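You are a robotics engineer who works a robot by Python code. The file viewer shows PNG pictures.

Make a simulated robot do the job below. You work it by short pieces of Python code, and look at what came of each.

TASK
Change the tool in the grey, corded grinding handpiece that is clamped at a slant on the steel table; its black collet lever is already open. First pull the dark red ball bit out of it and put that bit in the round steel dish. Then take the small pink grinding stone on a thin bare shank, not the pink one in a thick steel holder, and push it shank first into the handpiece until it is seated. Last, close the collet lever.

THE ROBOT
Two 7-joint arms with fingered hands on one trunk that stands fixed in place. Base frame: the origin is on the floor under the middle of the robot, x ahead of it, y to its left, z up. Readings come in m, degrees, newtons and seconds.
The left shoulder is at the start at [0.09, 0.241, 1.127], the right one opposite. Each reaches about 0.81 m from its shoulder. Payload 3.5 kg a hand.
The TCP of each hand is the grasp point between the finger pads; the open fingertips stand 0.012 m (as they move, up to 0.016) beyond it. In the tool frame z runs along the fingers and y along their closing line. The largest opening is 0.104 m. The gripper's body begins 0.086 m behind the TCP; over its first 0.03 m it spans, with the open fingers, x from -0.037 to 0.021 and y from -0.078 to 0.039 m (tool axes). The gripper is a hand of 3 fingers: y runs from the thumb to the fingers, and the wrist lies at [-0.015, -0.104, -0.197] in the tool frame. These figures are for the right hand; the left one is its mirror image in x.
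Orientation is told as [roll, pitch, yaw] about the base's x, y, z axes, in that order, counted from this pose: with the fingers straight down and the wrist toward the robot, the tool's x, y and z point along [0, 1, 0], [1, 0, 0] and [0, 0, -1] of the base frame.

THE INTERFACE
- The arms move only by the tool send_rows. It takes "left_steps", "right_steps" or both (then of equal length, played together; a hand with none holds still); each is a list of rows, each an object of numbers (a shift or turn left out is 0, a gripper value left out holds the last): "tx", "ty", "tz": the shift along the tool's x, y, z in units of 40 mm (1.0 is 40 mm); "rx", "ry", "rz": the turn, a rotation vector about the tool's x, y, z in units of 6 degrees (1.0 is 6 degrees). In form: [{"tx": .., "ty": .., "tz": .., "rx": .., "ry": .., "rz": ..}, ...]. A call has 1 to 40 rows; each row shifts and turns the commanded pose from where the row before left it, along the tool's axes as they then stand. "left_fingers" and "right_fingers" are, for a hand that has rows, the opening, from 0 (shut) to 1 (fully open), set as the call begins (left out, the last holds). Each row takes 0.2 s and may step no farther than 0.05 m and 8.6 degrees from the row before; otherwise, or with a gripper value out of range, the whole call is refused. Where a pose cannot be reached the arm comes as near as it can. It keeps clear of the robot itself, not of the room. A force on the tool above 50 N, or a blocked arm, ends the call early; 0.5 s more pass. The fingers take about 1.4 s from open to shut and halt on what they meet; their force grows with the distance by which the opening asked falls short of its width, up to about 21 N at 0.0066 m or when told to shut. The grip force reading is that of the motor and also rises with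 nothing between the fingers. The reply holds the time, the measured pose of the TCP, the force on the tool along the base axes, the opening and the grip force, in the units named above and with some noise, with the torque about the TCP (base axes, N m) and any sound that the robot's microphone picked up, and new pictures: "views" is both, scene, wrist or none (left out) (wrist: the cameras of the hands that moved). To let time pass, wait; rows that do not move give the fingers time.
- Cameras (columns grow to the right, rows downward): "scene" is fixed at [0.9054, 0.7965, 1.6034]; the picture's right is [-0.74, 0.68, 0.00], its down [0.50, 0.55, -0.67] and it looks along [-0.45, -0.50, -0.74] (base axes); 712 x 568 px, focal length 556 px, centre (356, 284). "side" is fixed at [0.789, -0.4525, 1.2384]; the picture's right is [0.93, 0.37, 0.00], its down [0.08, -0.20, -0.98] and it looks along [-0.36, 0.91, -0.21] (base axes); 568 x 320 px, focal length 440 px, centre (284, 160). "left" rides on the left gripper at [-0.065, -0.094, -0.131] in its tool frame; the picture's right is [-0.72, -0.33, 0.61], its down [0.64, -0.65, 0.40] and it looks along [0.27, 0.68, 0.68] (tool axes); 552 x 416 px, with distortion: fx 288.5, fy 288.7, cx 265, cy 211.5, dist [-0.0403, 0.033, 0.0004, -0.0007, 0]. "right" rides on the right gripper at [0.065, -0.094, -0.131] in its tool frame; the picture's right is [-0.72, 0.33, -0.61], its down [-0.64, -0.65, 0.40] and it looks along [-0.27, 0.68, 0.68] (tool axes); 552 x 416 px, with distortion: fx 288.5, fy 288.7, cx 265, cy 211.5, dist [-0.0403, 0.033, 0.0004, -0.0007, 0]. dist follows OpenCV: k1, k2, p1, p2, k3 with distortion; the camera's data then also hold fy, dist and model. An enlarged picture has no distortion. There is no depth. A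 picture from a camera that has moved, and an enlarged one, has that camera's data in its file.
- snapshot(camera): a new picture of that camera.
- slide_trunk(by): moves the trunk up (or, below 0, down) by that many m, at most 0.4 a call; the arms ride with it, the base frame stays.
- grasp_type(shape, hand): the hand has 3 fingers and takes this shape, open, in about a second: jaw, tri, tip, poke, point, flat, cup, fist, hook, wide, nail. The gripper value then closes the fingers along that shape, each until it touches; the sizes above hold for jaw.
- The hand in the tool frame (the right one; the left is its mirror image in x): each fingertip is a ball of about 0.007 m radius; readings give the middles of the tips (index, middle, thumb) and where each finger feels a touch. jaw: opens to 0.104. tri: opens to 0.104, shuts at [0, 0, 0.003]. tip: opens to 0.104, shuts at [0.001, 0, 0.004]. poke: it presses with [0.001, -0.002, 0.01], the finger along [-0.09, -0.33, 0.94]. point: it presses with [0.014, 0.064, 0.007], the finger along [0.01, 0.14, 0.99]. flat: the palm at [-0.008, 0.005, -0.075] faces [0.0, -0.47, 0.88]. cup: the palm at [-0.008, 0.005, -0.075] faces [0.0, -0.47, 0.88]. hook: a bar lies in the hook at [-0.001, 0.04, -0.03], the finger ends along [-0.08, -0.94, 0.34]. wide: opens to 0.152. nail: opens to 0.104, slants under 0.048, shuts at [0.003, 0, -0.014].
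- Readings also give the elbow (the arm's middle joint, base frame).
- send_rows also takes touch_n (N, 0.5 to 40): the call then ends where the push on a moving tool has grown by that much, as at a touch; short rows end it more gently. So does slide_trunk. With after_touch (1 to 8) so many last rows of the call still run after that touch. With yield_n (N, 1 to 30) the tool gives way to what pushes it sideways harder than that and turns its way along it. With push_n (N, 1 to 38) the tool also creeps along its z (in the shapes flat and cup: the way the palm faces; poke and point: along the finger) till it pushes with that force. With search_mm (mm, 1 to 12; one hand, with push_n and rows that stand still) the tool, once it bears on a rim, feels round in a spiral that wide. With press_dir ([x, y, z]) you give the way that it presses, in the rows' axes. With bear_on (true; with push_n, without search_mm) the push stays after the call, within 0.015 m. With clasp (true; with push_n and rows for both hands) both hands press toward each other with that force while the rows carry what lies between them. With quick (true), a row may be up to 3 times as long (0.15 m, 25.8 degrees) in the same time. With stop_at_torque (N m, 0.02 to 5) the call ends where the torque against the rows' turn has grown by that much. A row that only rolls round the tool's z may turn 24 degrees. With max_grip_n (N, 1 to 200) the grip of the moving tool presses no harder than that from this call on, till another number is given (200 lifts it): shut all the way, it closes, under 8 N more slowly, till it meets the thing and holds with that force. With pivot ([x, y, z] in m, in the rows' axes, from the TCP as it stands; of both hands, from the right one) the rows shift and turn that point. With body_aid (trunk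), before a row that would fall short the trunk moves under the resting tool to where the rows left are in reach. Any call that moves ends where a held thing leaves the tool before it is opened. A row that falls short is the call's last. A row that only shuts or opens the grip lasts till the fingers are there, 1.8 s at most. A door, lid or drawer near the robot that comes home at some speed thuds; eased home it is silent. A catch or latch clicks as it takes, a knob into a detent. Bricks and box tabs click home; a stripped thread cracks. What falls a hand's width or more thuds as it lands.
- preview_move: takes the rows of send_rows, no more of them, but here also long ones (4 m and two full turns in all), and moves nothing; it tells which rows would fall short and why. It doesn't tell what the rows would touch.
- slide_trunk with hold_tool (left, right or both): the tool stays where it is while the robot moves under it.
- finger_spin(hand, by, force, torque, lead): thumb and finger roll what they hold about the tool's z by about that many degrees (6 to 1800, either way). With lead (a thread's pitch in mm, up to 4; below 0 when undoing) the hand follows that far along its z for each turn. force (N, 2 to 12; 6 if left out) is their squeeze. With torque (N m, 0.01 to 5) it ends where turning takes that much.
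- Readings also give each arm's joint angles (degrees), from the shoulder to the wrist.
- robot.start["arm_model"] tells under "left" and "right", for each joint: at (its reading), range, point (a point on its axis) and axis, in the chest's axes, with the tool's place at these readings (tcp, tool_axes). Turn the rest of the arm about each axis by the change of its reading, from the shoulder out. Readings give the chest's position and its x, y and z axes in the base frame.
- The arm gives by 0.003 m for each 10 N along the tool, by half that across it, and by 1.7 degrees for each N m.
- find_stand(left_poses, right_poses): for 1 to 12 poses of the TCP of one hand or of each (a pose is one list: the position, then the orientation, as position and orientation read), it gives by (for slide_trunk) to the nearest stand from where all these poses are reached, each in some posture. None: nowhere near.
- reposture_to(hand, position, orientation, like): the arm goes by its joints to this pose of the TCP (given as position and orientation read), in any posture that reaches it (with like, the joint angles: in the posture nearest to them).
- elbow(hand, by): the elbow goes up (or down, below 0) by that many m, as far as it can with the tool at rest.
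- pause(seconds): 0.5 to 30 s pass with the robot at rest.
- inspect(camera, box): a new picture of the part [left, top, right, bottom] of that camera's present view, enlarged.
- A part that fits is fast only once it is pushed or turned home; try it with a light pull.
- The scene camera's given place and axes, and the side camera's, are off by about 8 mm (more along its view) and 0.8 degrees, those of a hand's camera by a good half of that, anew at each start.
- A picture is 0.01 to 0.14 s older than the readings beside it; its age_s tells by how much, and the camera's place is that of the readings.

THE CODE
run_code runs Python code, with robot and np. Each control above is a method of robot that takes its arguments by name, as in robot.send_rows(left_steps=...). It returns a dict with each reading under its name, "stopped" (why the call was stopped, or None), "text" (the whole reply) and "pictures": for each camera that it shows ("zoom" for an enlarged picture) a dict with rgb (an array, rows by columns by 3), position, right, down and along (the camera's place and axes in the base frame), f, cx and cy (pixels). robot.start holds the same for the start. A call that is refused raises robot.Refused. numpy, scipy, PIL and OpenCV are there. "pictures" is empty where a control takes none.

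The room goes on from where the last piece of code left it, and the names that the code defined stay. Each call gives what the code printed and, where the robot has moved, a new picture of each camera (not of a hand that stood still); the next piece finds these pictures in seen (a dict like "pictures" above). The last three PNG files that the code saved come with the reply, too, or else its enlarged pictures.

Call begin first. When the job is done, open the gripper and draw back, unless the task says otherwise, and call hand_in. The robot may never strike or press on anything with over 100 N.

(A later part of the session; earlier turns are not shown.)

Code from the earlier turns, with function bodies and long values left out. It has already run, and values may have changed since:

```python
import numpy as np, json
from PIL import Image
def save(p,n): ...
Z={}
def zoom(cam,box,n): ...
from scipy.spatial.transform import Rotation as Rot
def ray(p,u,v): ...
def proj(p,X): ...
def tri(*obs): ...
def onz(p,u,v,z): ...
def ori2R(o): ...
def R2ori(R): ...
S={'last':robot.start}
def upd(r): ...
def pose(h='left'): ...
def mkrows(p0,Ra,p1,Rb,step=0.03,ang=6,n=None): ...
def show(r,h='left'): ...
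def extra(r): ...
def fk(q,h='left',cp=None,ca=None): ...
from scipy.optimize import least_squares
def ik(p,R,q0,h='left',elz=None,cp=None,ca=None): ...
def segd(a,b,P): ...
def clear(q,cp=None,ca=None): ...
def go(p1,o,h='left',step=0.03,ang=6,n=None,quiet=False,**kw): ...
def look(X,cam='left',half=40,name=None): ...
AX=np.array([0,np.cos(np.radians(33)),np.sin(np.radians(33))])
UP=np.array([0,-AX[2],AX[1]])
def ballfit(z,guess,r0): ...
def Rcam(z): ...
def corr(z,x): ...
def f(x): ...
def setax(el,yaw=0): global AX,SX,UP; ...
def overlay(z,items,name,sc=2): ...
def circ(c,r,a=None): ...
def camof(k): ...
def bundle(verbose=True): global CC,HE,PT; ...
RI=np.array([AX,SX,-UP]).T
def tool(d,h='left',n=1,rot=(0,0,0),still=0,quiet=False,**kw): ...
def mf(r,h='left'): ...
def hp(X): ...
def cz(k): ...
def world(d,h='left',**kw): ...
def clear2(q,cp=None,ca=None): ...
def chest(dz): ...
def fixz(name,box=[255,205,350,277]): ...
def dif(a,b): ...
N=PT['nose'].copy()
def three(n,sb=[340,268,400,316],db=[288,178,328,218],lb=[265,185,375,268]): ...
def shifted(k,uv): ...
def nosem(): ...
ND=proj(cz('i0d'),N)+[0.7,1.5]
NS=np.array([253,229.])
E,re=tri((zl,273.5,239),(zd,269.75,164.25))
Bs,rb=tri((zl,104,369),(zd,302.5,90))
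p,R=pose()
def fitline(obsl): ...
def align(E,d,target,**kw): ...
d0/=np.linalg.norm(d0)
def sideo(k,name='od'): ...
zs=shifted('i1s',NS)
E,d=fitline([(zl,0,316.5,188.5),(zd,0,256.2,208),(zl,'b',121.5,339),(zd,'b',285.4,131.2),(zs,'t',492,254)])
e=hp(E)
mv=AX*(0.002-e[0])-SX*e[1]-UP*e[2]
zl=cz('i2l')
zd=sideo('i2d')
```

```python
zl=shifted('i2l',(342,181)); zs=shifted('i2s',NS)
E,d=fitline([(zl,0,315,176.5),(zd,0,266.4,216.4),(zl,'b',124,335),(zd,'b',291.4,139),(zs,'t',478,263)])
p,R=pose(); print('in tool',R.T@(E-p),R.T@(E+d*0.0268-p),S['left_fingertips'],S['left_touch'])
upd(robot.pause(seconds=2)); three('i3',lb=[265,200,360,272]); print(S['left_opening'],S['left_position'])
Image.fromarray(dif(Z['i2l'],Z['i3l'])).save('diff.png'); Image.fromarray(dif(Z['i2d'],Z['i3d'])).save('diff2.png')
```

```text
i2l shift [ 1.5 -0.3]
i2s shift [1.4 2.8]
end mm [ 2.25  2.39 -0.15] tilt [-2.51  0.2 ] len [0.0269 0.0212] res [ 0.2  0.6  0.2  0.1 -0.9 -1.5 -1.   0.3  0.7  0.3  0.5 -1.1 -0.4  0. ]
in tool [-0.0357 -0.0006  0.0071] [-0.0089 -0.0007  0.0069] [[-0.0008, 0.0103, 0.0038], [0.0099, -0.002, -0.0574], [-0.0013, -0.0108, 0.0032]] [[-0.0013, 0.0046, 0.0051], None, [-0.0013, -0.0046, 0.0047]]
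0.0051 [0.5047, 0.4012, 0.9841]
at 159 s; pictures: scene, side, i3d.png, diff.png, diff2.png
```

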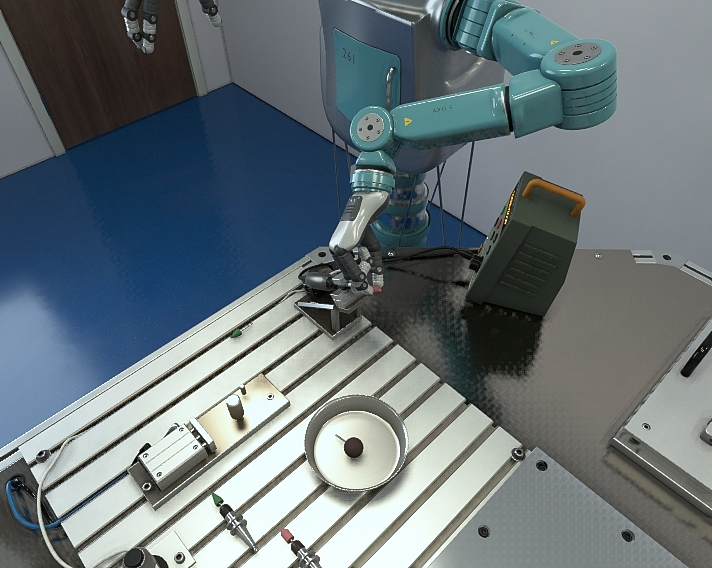

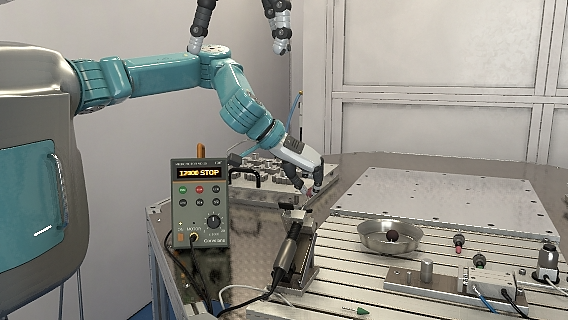

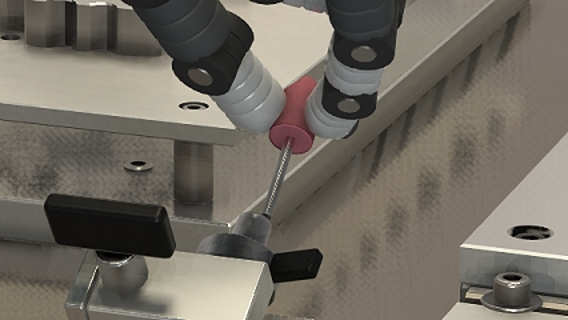

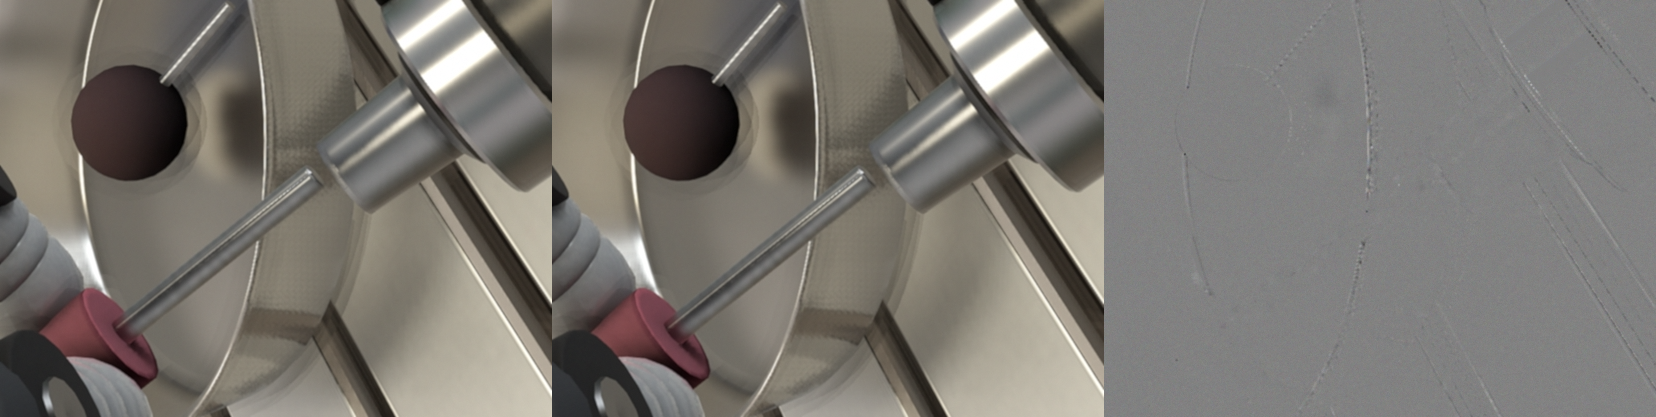

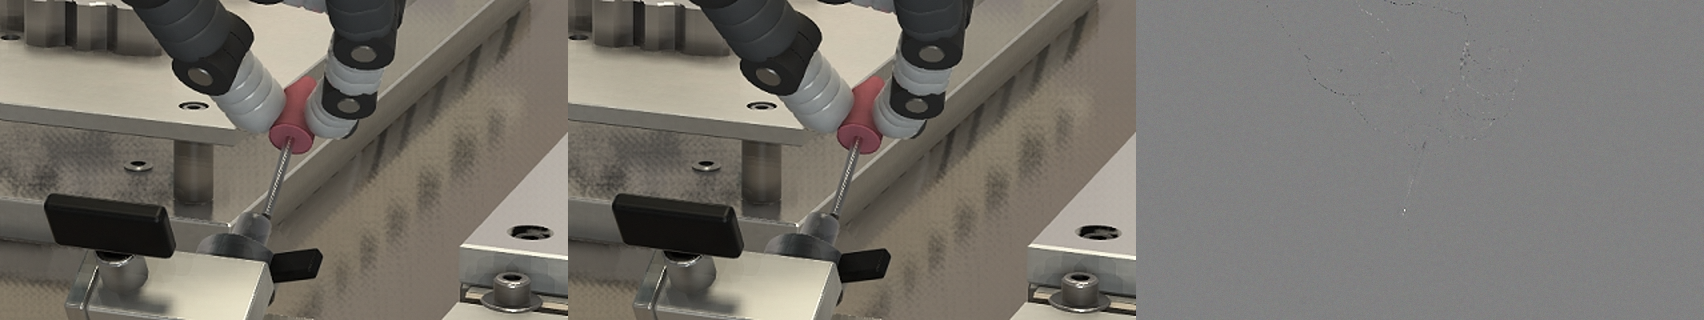

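```python
def fix(E,d,target,n=3,**kw):
    p,R=pose(); ax=np.cross(d,AX); Rr=Rot.from_rotvec(ax); p1=target+Rr.apply(p-E)
    rows=mkrows(p,R,p1,Rr.as_matrix()@R,n=n)+[{}]*3
    r=upd(robot.send_rows(left_steps=rows,**kw)); show(r); print('wanted',p1,mf(r)); return r
def view(n):
    global zl,zd,zs
    three(n,lb=[265,200,360,272]); zl=cz(n+'l'); overlay(zl,nosem(),'ol'); zd=sideo(n+'d'); zs=shifted(n+'s',NS); overlay(zs,nosem()[2:],'os',1)
fix(E,d,N+AX*0.0025+SX*0.0002); view('i4')
```

```text
t 160.3 stop: None | position=[0.5025, 0.3999, 0.984] orientation=[32.2, 0.2, 0.2] wrist_force=[-0.9, 0.7, 0.0] ft_torque=[-0.01, -0.02, 0.0] opening=0.0052 grip_force=10.0
wanted [0.5041 0.4014 0.9843] [-0.1586  0.2099 -0.136 ]
i4s shift [1.4 2.8]
at 160 s; pictures: scene, side, ol.png, od.png, os.png
```

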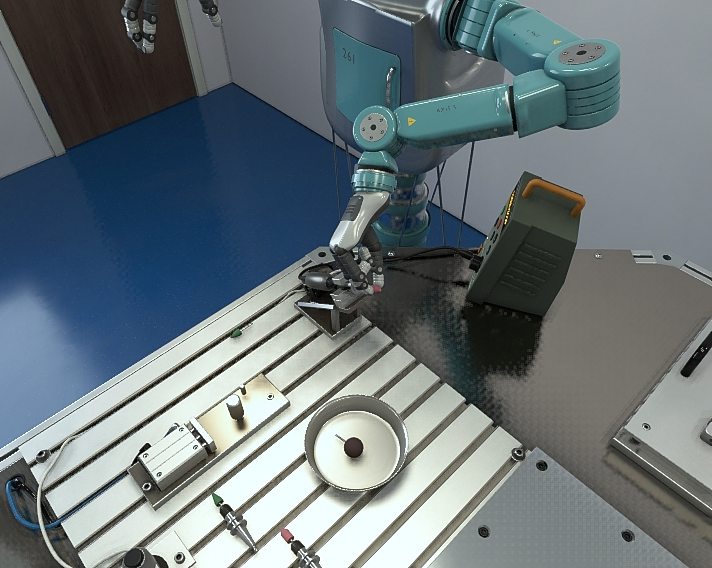

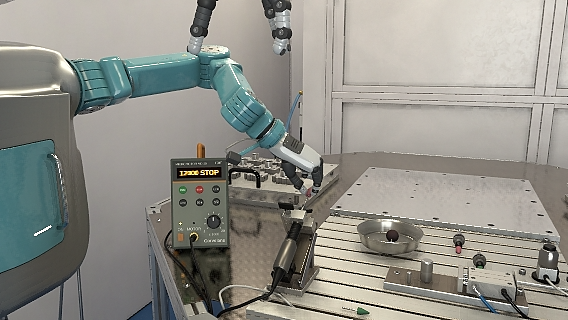

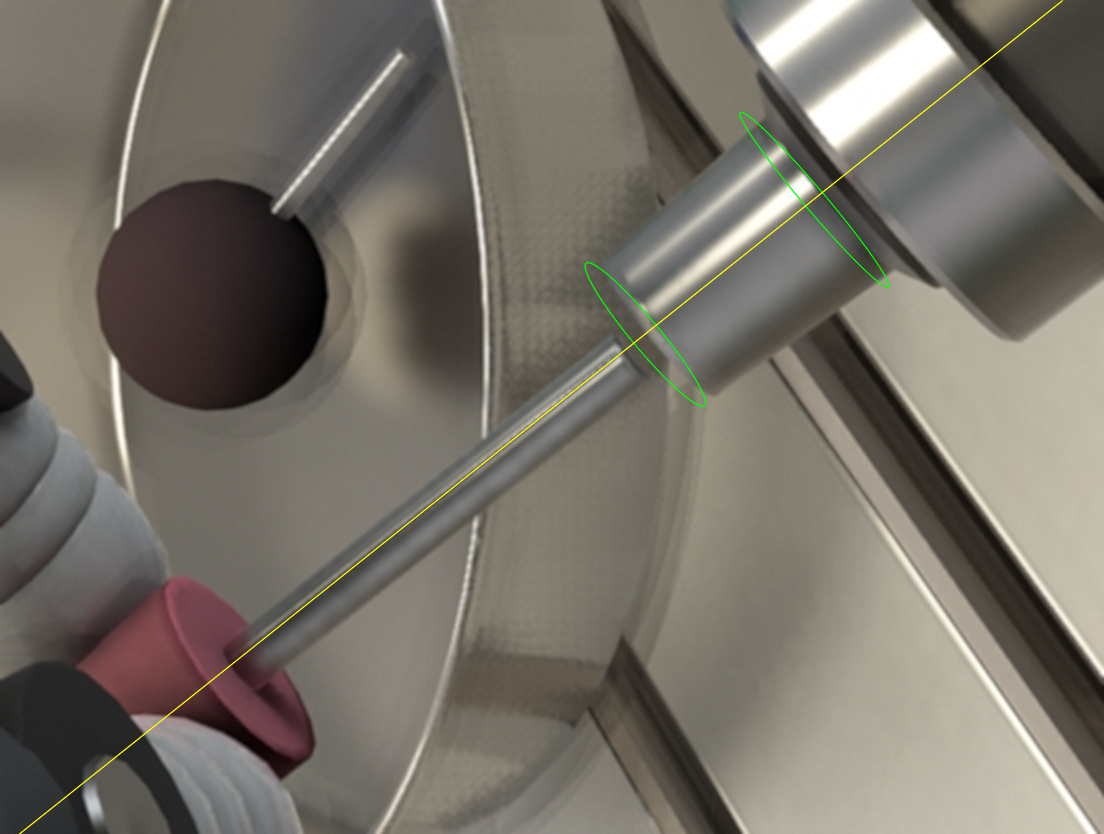

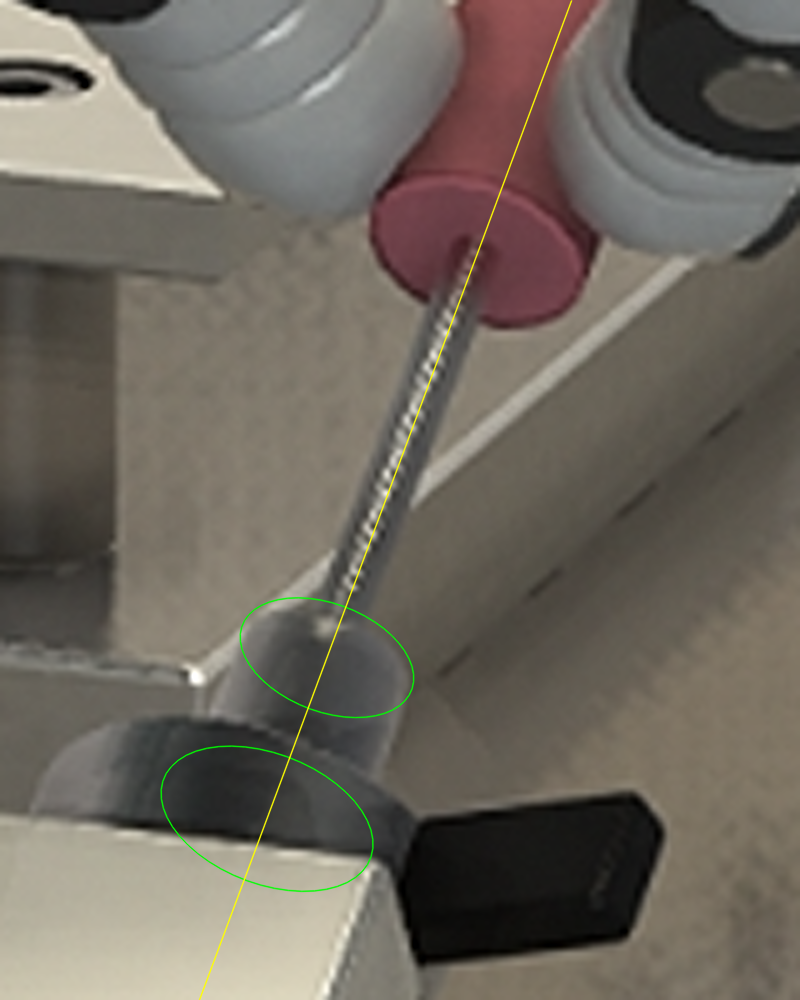

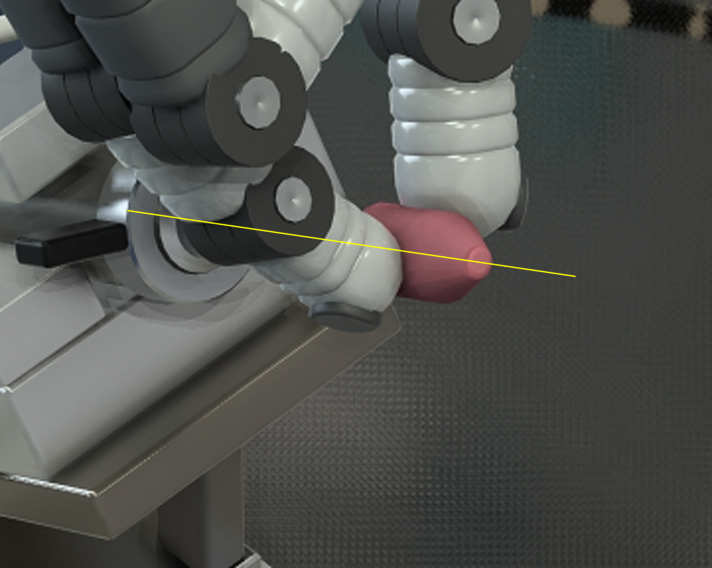

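```python
for i in range(5):
    r=tool([-0.001,0,0],still=3,quiet=True); F=mf(r)
    print(r['stopped'],(hp(S['left_position'])*1000).round(1),F.round(2),S['left_opening'])
    if np.linalg.norm(F)>1.5: break
view('i5')
```

```text
None [36.1 -0.3  7. ] [-0.31  0.07 -0.05] 0.0059
None [34.7 -0.6  7.4] [-0.09 -0.22 -0.35] 0.0059
None [34.7 -0.6  7.4] [-0.18 -0.09  0.16] 0.0054
None [34.4  0.9  6.7] [2.2  0.03 0.19] 0.0054
i5s shift [1.4 2.8]
at 164 s; pictures: scene, side, ol.png, od.png, os.png
```

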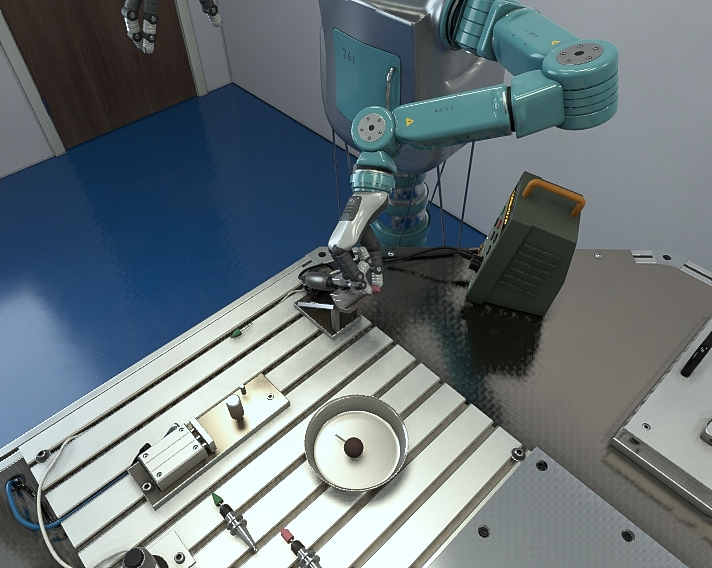

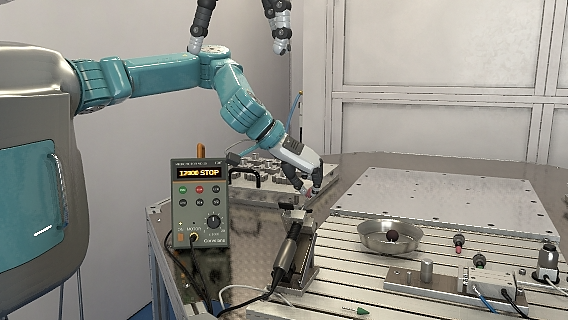

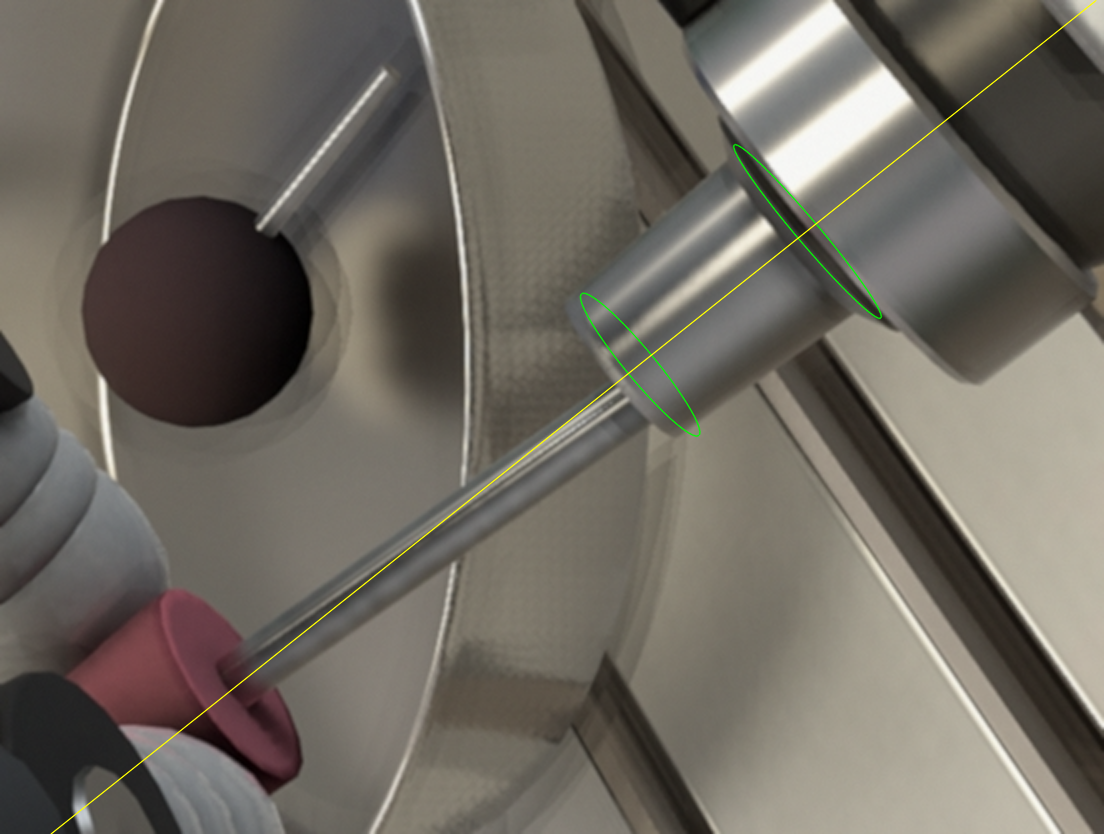

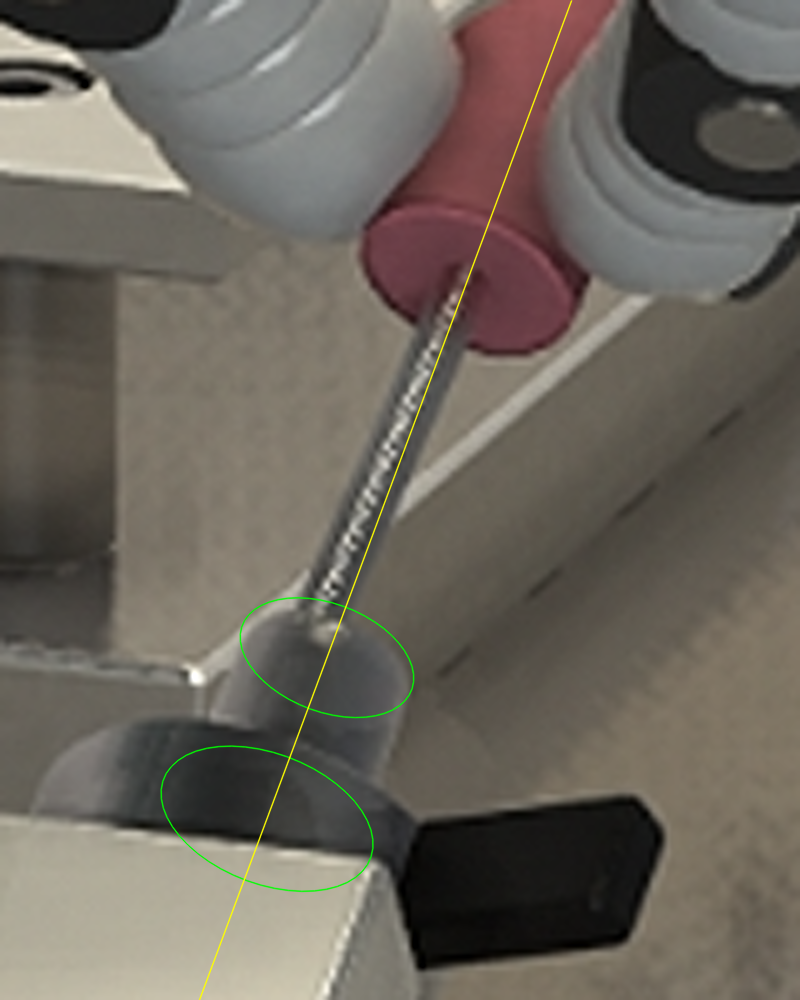

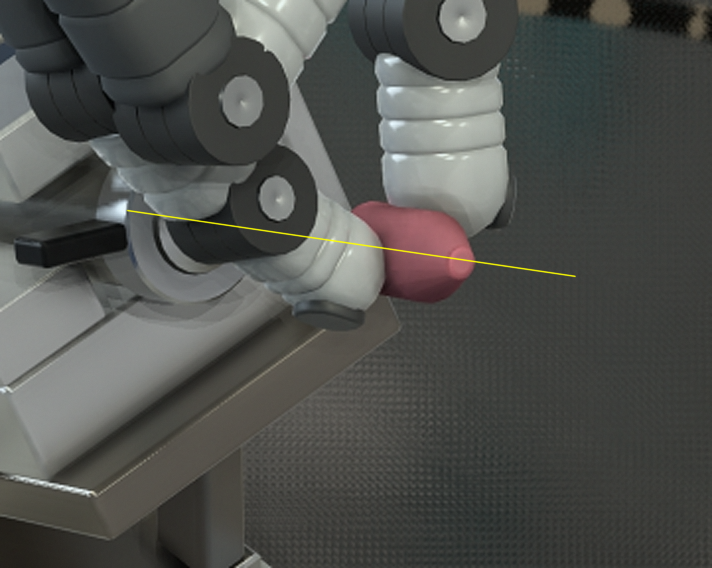

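```python
for i in range(4):
    r=world(SX*0.0005+UP*0.0002,still=3,quiet=True); F=mf(r)
    print(r['stopped'],(hp(S['left_position'])*1000).round(1),F.round(2),S['left_opening'])
    if F[0]<0.7: break
view('i6')
```

```text
None [34.4  0.9  6.7] [2.74 0.33 0.27] 0.0053
None [33.8  0.9  8. ] [ 2.74 -0.04  0.17] 0.0051
None [33.7  0.9  8. ] [ 2.7   0.01 -0.17] 0.0051
None [33.4  1.1  8.6] [ 2.65 -0.26  0.57] 0.0048
i6s shift [1.4 2.8]
at 168 s; pictures: scene, side, ol.png, od.png, os.png
```

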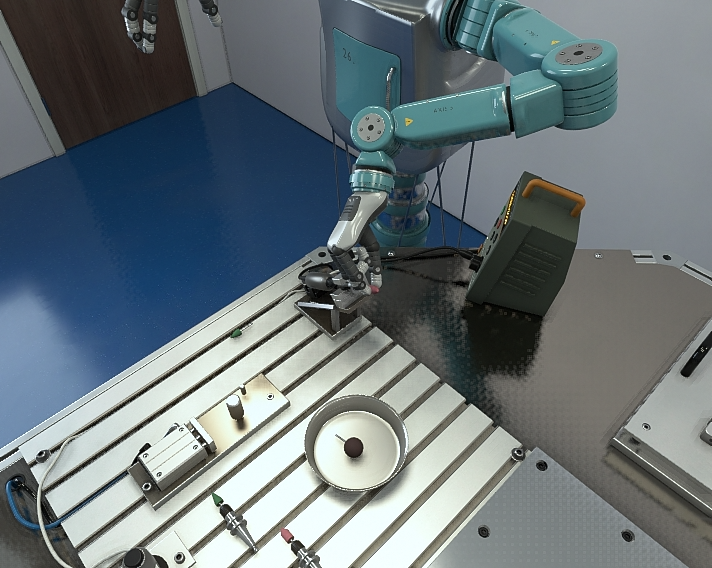

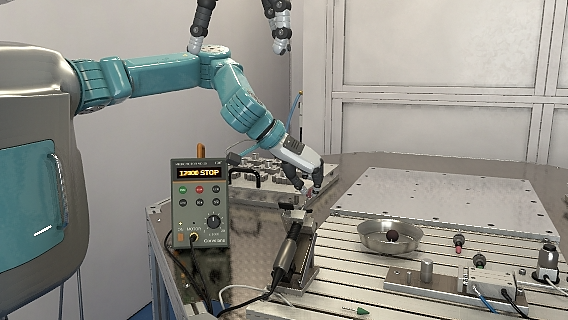

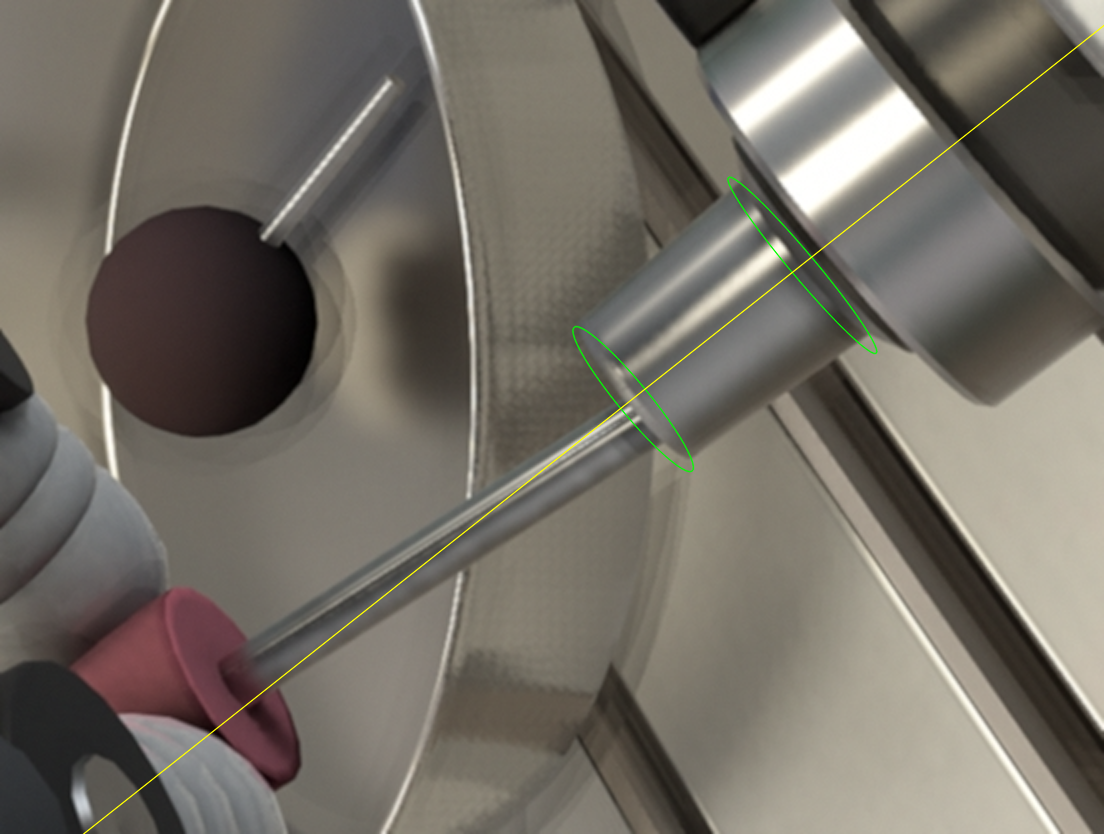

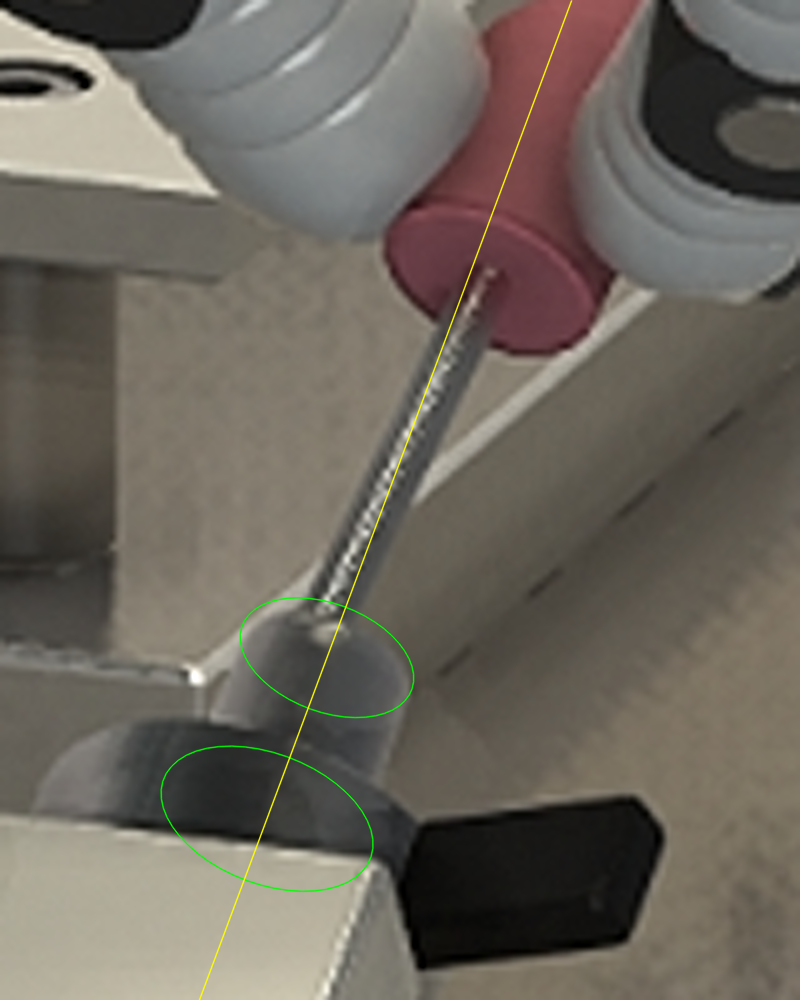

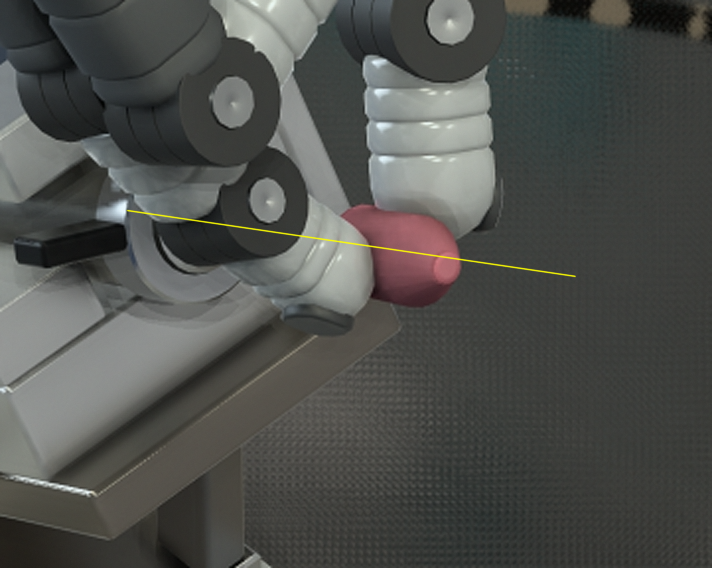

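```python
r=tool([0.003,0,0],n=3,still=4,quiet=True); print((hp(S['left_position'])*1000).round(1),mf(r).round(2),S['left_opening'])
view('i7')
```

```text
[35.8  2.6  7.3] [0.02 0.2  0.08] 0.0
i7s shift [1.4 2.8]
at 169 s; pictures: scene, left, side, ol.png, od.png, os.png
```

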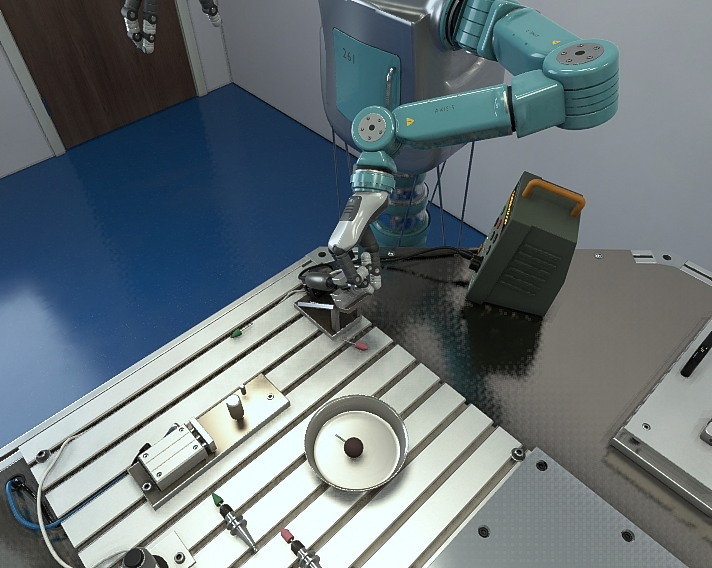

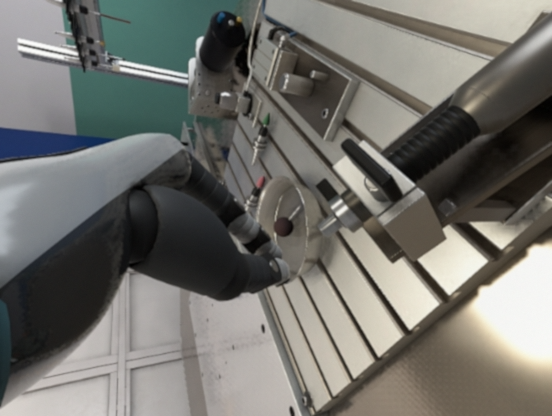

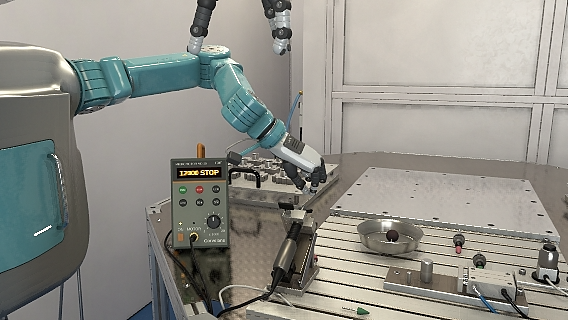

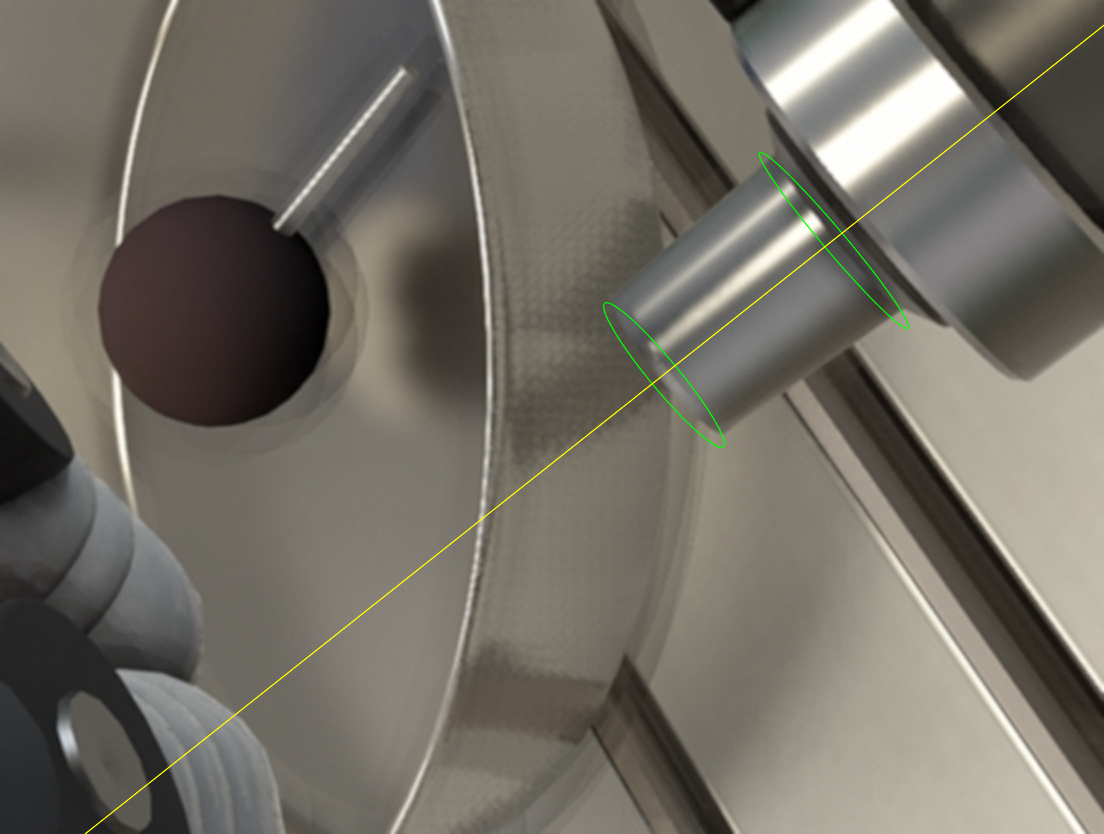

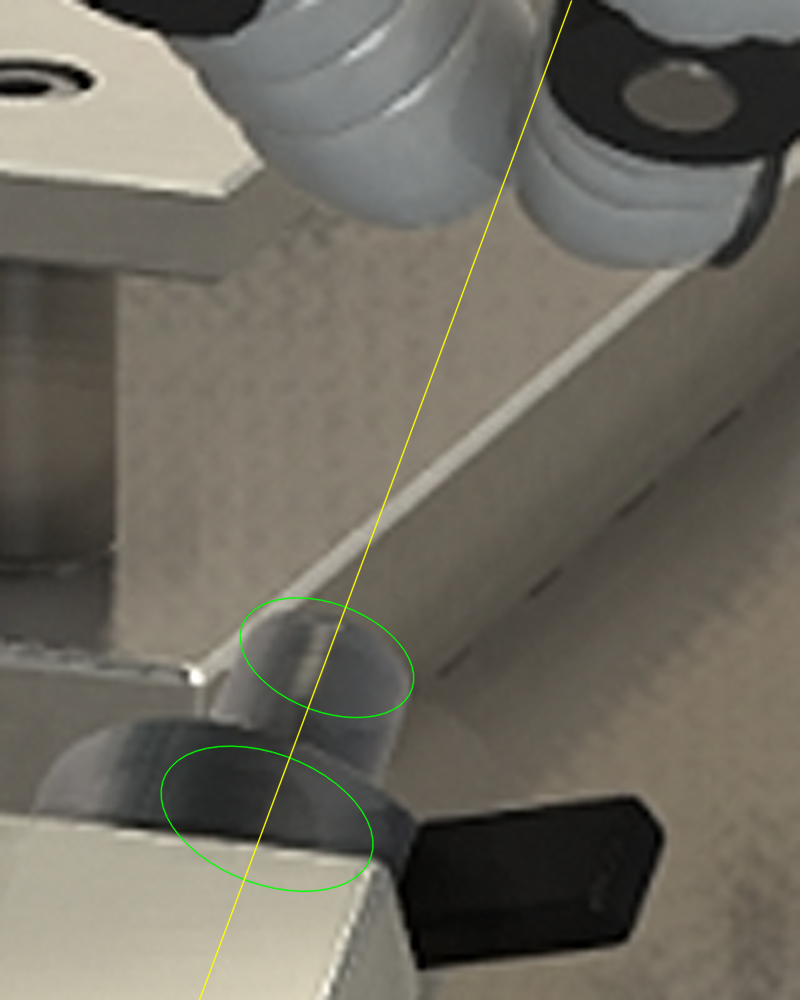

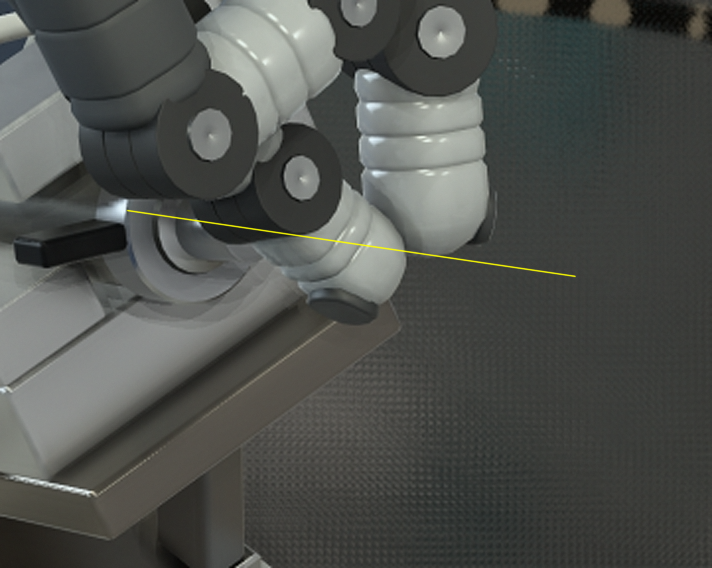

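```python
print(r['text'])
r=go(N+AX*0.07+UP*0.04,RI); r=upd(robot.pause(seconds=1.5)); extra(r)
robot.snapshot(camera='scene'); robot.snapshot(camera='side')
zoom('scene',[315,305,400,372],'f_s'); zoom('side',[290,225,380,295],'f_d')
```

```text
t: 169.5
left_position: [0.5057, 0.3991, 0.9833]
left_orientation: [32.2, 0.2, 0.2]
left_wrist_force: [-0.4, 0.4, -0.4]
left_mean force: [0.2, -0.03, 0.08]
left_ft_torque: [0.0, 0.01, 0.02]
left_opening: 0.0
left_grip_force: 6.8
left_shape: tip
left_fingertips: [[-0.001, 0.0063, 0.0042], [0.0083, -0.0047, -0.0481], [0.0005, -0.0067, 0.0038]]
left_joint angles: [118.2, 63.8, -123.3, 119.2, 42.1, -77.2, 54.9]
left_elbow: [0.2172, 0.4993, 1.2389]
right_position: [0.5361, 0.0298, 1.2649]
right_orientation: [0.0, 0.0, 0.1]
right_wrist_force: [-0.9, 0.4, -0.1]
right_mean force: [0.25, -0.11, -0.38]
right_ft_torque: [0.03, -0.01, -0.01]
right_opening: 0.1036
right_grip_force: 0.0
right_shape: jaw
right_fingertips: [[0.0047, 0.0584, 0.0033], [-0.0112, 0.0587, 0.0042], [-0.0006, -0.0585, 0.0016]]
right_joint angles: [129.7, 2.3, -84.3, 66.8, -96.6, 93.2, -115.9]
right_elbow: [0.3219, -0.2246, 1.3661]
left joints allow a turn about the tool's z of: [210.0, -120.0]
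trunk travel left (down, up): [-0.297, 0.457]
chest position: [0.0466, -0.0008, 1.2029]
chest axes: [[0.9915, 0.0, -0.1299], [0.0, 1.0, 0.0], [0.1299, 0.0, 0.9915]]
heard: thud
stopped in row 7 (left hand): the held thing left the tool; the commanded pose is now the measured one
t 170.4 stop: None | position=[0.5023, 0.4096, 1.0286] orientation=[32.5, -0.3, 0.1] wrist_force=[-0.8, -0.1, 1.2] ft_torque=[0.02, -0.02, 0.0] opening=0.0 grip_force=10.0
   elbow [0.2032, 0.5086, 1.2539] q [124.0, 66.7, -121.5, 120.1, 46.8, -79.4, 48.6] clr 0.193
f_s {'position': array([0.9054, 0.7965, 1.6034]), 'right': array([-0.7366,  0.6763,  0.    ]), 'down': array([ 0.5007,  0.5454, -0.6722]), 'along': array([-0.4546, -0.4952, -0.7403]), 'f': 4659.4, 'cx': 343.4, 'cy': -172.5, 'age_s': 0.117, 'rgb': (568, 712, 3)}
f_d {'position': array([ 0.789 , -0.4525,  1.2384]), 'right': array([0.9296, 0.3686, 0.    ]), 'down': array([ 0.0783, -0.1974, -0.9772]), 'along': array([-0.3602,  0.9084, -0.2123]), 'f': 2009.6, 'cx': 50.9, 'cy': -297.1, 'age_s': 0.083, 'rgb': (320, 568, 3)}
at 172 s; pictures: scene, left, side, f_s.png, f_d.png
```

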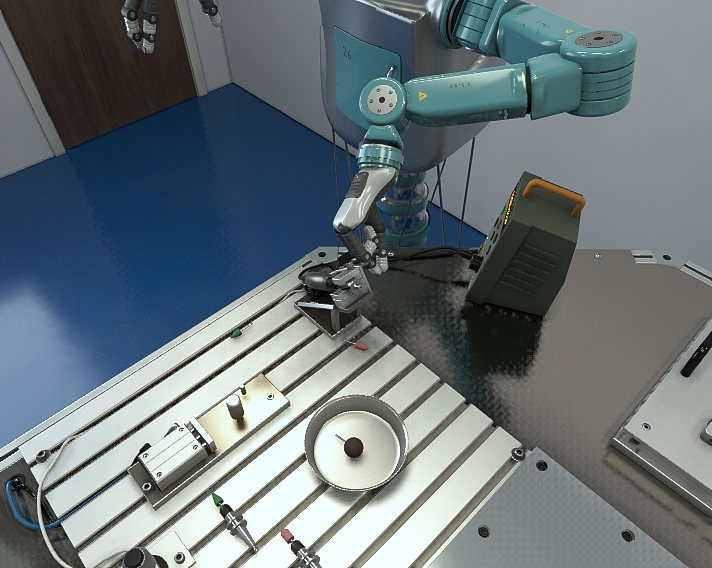

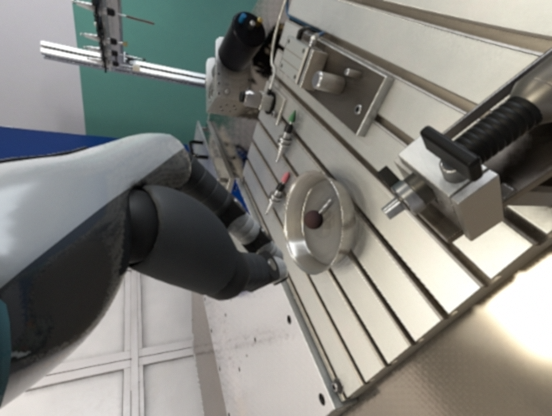

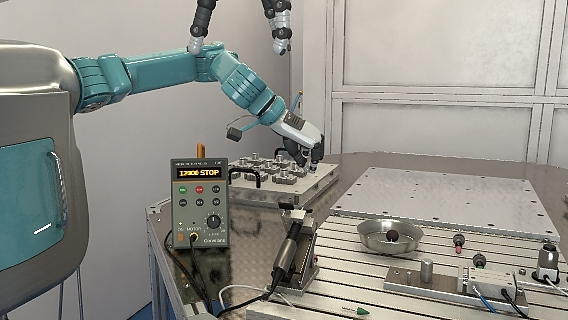

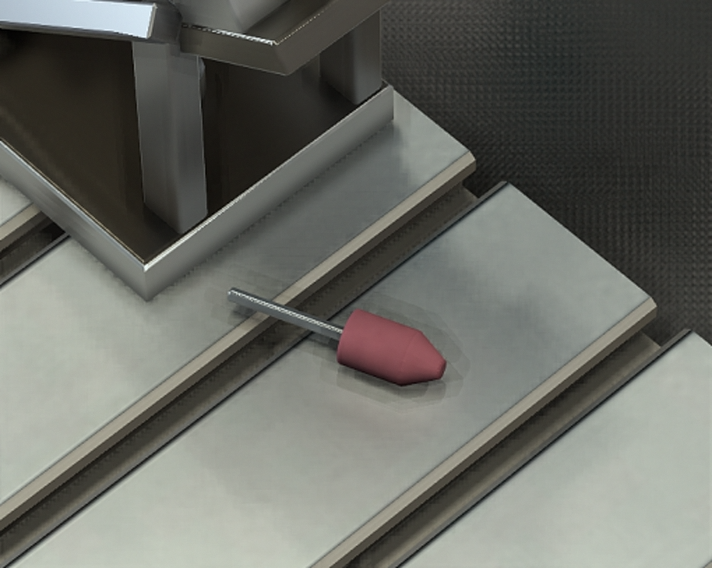

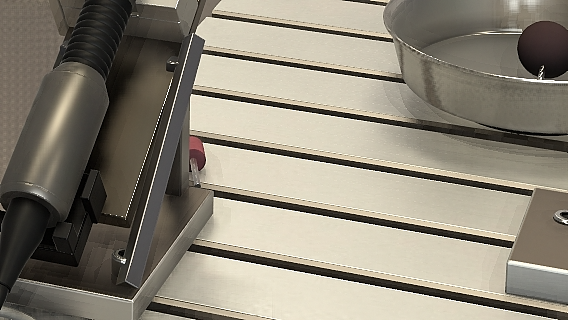

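```python
ZS=0.8356
pe=onz(cz('f_s'),230,294,ZS); pb=onz(cz('f_s'),347,337,ZS); pt=onz(cz('f_s'),442,370,ZS); print(pe,pb,pt,np.linalg.norm(pt-pe))
ds=(pt-pe)/np.linalg.norm(pt-pe); yaw=np.degrees(np.arctan2(-ds[0],ds[1])); G=pb+ds*0.0075; print('yaw',yaw,G)
print('base corner',onz(cz('f_s'),148,300,0.8297),onz(cz('f_s'),394,122,0.8297),'table edge',onz(cz('f_s'),655,300,0.8297))
def boxpts(a,s_,u,n=0.006):
    g=lambda r:np.linspace(r[0],r[1],max(2,int(abs(r[1]-r[0])/n)+1))
    return [N+AX*i+SX*j+UP*k for i in g(a) for j in g(s_) for k in g(u)]
CL=np.array(boxpts((-0.05,-0.025),(-0.042,0.03),(-0.028,0.022))+boxpts((-0.17,-0.018),(-0.03,0.03),(-0.033,-0.028))+boxpts((-0.043,-0.035),(-0.037,0.0),(0.02,0.05))+boxpts((-0.012,0),(-0.005,0.005),(-0.005,0.005))+boxpts((-0.022,-0.012),(-0.012,0.025),(-0.012,0.012))+boxpts((-0.19,-0.05),(-0.015,0.015),(-0.015,0.015)))
def handclear(p,R):
    L=(CL-p)@R
    cam=np.linalg.norm(L-[-0.065,-0.094,-0.131],axis=1).min()
    lo=np.array([-0.024,-0.068,-0.129]);hi=np.array([0.037,0.05,0.0]); body=np.linalg.norm(np.maximum(0,np.maximum(lo-L,L-hi)),axis=1).min()
    return round(cam,3),round(body,3),round(segd(np.array([0.008,-0.04,-0.11]),np.array([0.015,-0.104,-0.197]),L),3)
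for roll in (0,-10,-20,-30,-40):
    R=ori2R([roll,0,yaw]); p=G+[0,0,0.007]
    q,e,pts=ik(p,R,S['left_joint angles'],elz=1.22); print(roll,handclear(p,R),q.round(0),round(e,4),pts[3],clear(q))
```

```text
[0.536  0.3587 0.8356] [0.5261 0.3836 0.8356] [0.5178 0.4032 0.8356] 0.04806079160826551
yaw 22.190452027587188 [0.5232 0.3905 0.8356]
base corner [0.5465 0.3445 0.8297] [0.4765 0.3459 0.8297] table edge [0.4704 0.4182 0.8297]
0 (np.float64(0.016), np.float64(0.0), np.float64(0.017)) [ 109.   58. -139.  102.   38.  -45.   99.] 0.0 [0.2414 0.4867 1.2169] 0.13
-10 (np.float64(0.015), np.float64(0.0), np.float64(0.033)) [ 110.   63. -142.  101.   34.  -33.  105.] 0.0 [0.2214 0.4999 1.2154] 0.111
-20 (np.float64(0.031), np.float64(0.0), np.float64(0.048)) [ 110.   66. -144.   99.   26.  -21.  115.] 0.0 [0.206  0.5087 1.2114] 0.093
-30 (np.float64(0.045), np.float64(0.011), np.float64(0.06)) [ 105.   70. -140.   96.    7.  -10.  135.] 0.0 [0.1895 0.5167 1.1969] 0.074
-40 (np.float64(0.064), np.float64(0.022), np.float64(0.073)) [  73.   75. -104.   91.   40.   -1.   97.] 0.0001 [0.1574 0.5249 1.1548] 0.044
at 172 s; pictures: none, as the robot has not moved
```

```python
for uv in [(470,152),(508,182),(652,297),(692,330)]: print(onz(cz('f_s'),*uv,0.8297))
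for dz in (0,0.06,0.12):
  cp,ca=chest(dz)
  for p,o in ((G+[0,0,0.007],[-35,0,22]),(G+[0,0,0.007],[-35,0,12]),(np.array([0.55,0.445,0.843]),[-35,0,-20]),(np.array([0.55,0.445,0.83]),[0,0,-20])):
    R=ori2R(o); q,e,pts=ik(p,R,S['left_joint angles'],elz=1.3,cp=cp,ca=ca); print(dz,o,[float(a) for a in handclear(p,R)],q.round(0),round(e,4),pts[3],clear(q,cp,ca))
```

```text
[0.4705 0.3632 0.8297]
[0.4704 0.3747 0.8297]
[0.4702 0.4173 0.8297]
[0.4704 0.4289 0.8297]
0 [-35, 0, 22] [0.055, 0.017, 0.066] [ 102.   71. -138.   94.  -29.   -7.  172.] 0.0001 [0.1849 0.5185 1.1904] 0.067
0 [-35, 0, 12] [0.067, 0.024, 0.075] [ 106.   66. -147.   86.   48.   11.   93.] 0.0 [0.2049 0.5093 1.2002] 0.086
0 [-35, 0, -20] [0.13, 0.079, 0.149] [  78.   41. -146.   13.   28.   74.  116.] 0.006 [0.284  0.4242 1.1013] 0.085
0 [0, 0, -20] [0.066, 0.047, 0.092] [ 107.   57. -147.   74.  157.  -14.  -54.] 0.0001 [0.2457 0.4838 1.2105] 0.138
0.06 [-35, 0, 22] [0.055, 0.017, 0.066] [ 61.  66. -99.  79.   8.  -2. 125.] 0.0001 [0.1715 0.5036 1.1795] 0.058
0.06 [-35, 0, 12] [0.067, 0.024, 0.075] [  89.   54. -147.   71.   67.   22.   82.] 0.0001 [0.2334 0.4763 1.2236] 0.095
0.06 [-35, 0, -20] [0.13, 0.079, 0.149] [  67.   39. -130.   12.   17.   65.  114.] 0.0225 [0.2624 0.411  1.1351] 0.104
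0.06 [0, 0, -20] [0.066, 0.047, 0.092] [  84.   51. -131.   57.  164.  -17.  -65.] 0.0001 [0.2471 0.4619 1.2095] 0.135
0.12 [-35, 0, 22] [0.055, 0.017, 0.066] [  74.   44. -147.   60.   96.   25.   68.] 0.0001 [0.2395 0.4402 1.2364] 0.085
0.12 [-35, 0, 12] [0.067, 0.024, 0.075] [  71.   42. -147.   49.   69.   31.   90.] 0.0001 [0.2417 0.4306 1.2218] 0.095
0.12 [-35, 0, -20] [0.13, 0.079, 0.149] [  58.   36. -116.   11.    8.   55.  111.] 0.0426 [0.2402 0.3972 1.1736] 0.113
0.12 [0, 0, -20] [0.066, 0.047, 0.092] [  67.   33. -147.   24.   30.   31.   91.] 0.0004 [0.2594 0.3908 1.1967] 0.137
at 172 s; pictures: none, as the robot has not moved
```

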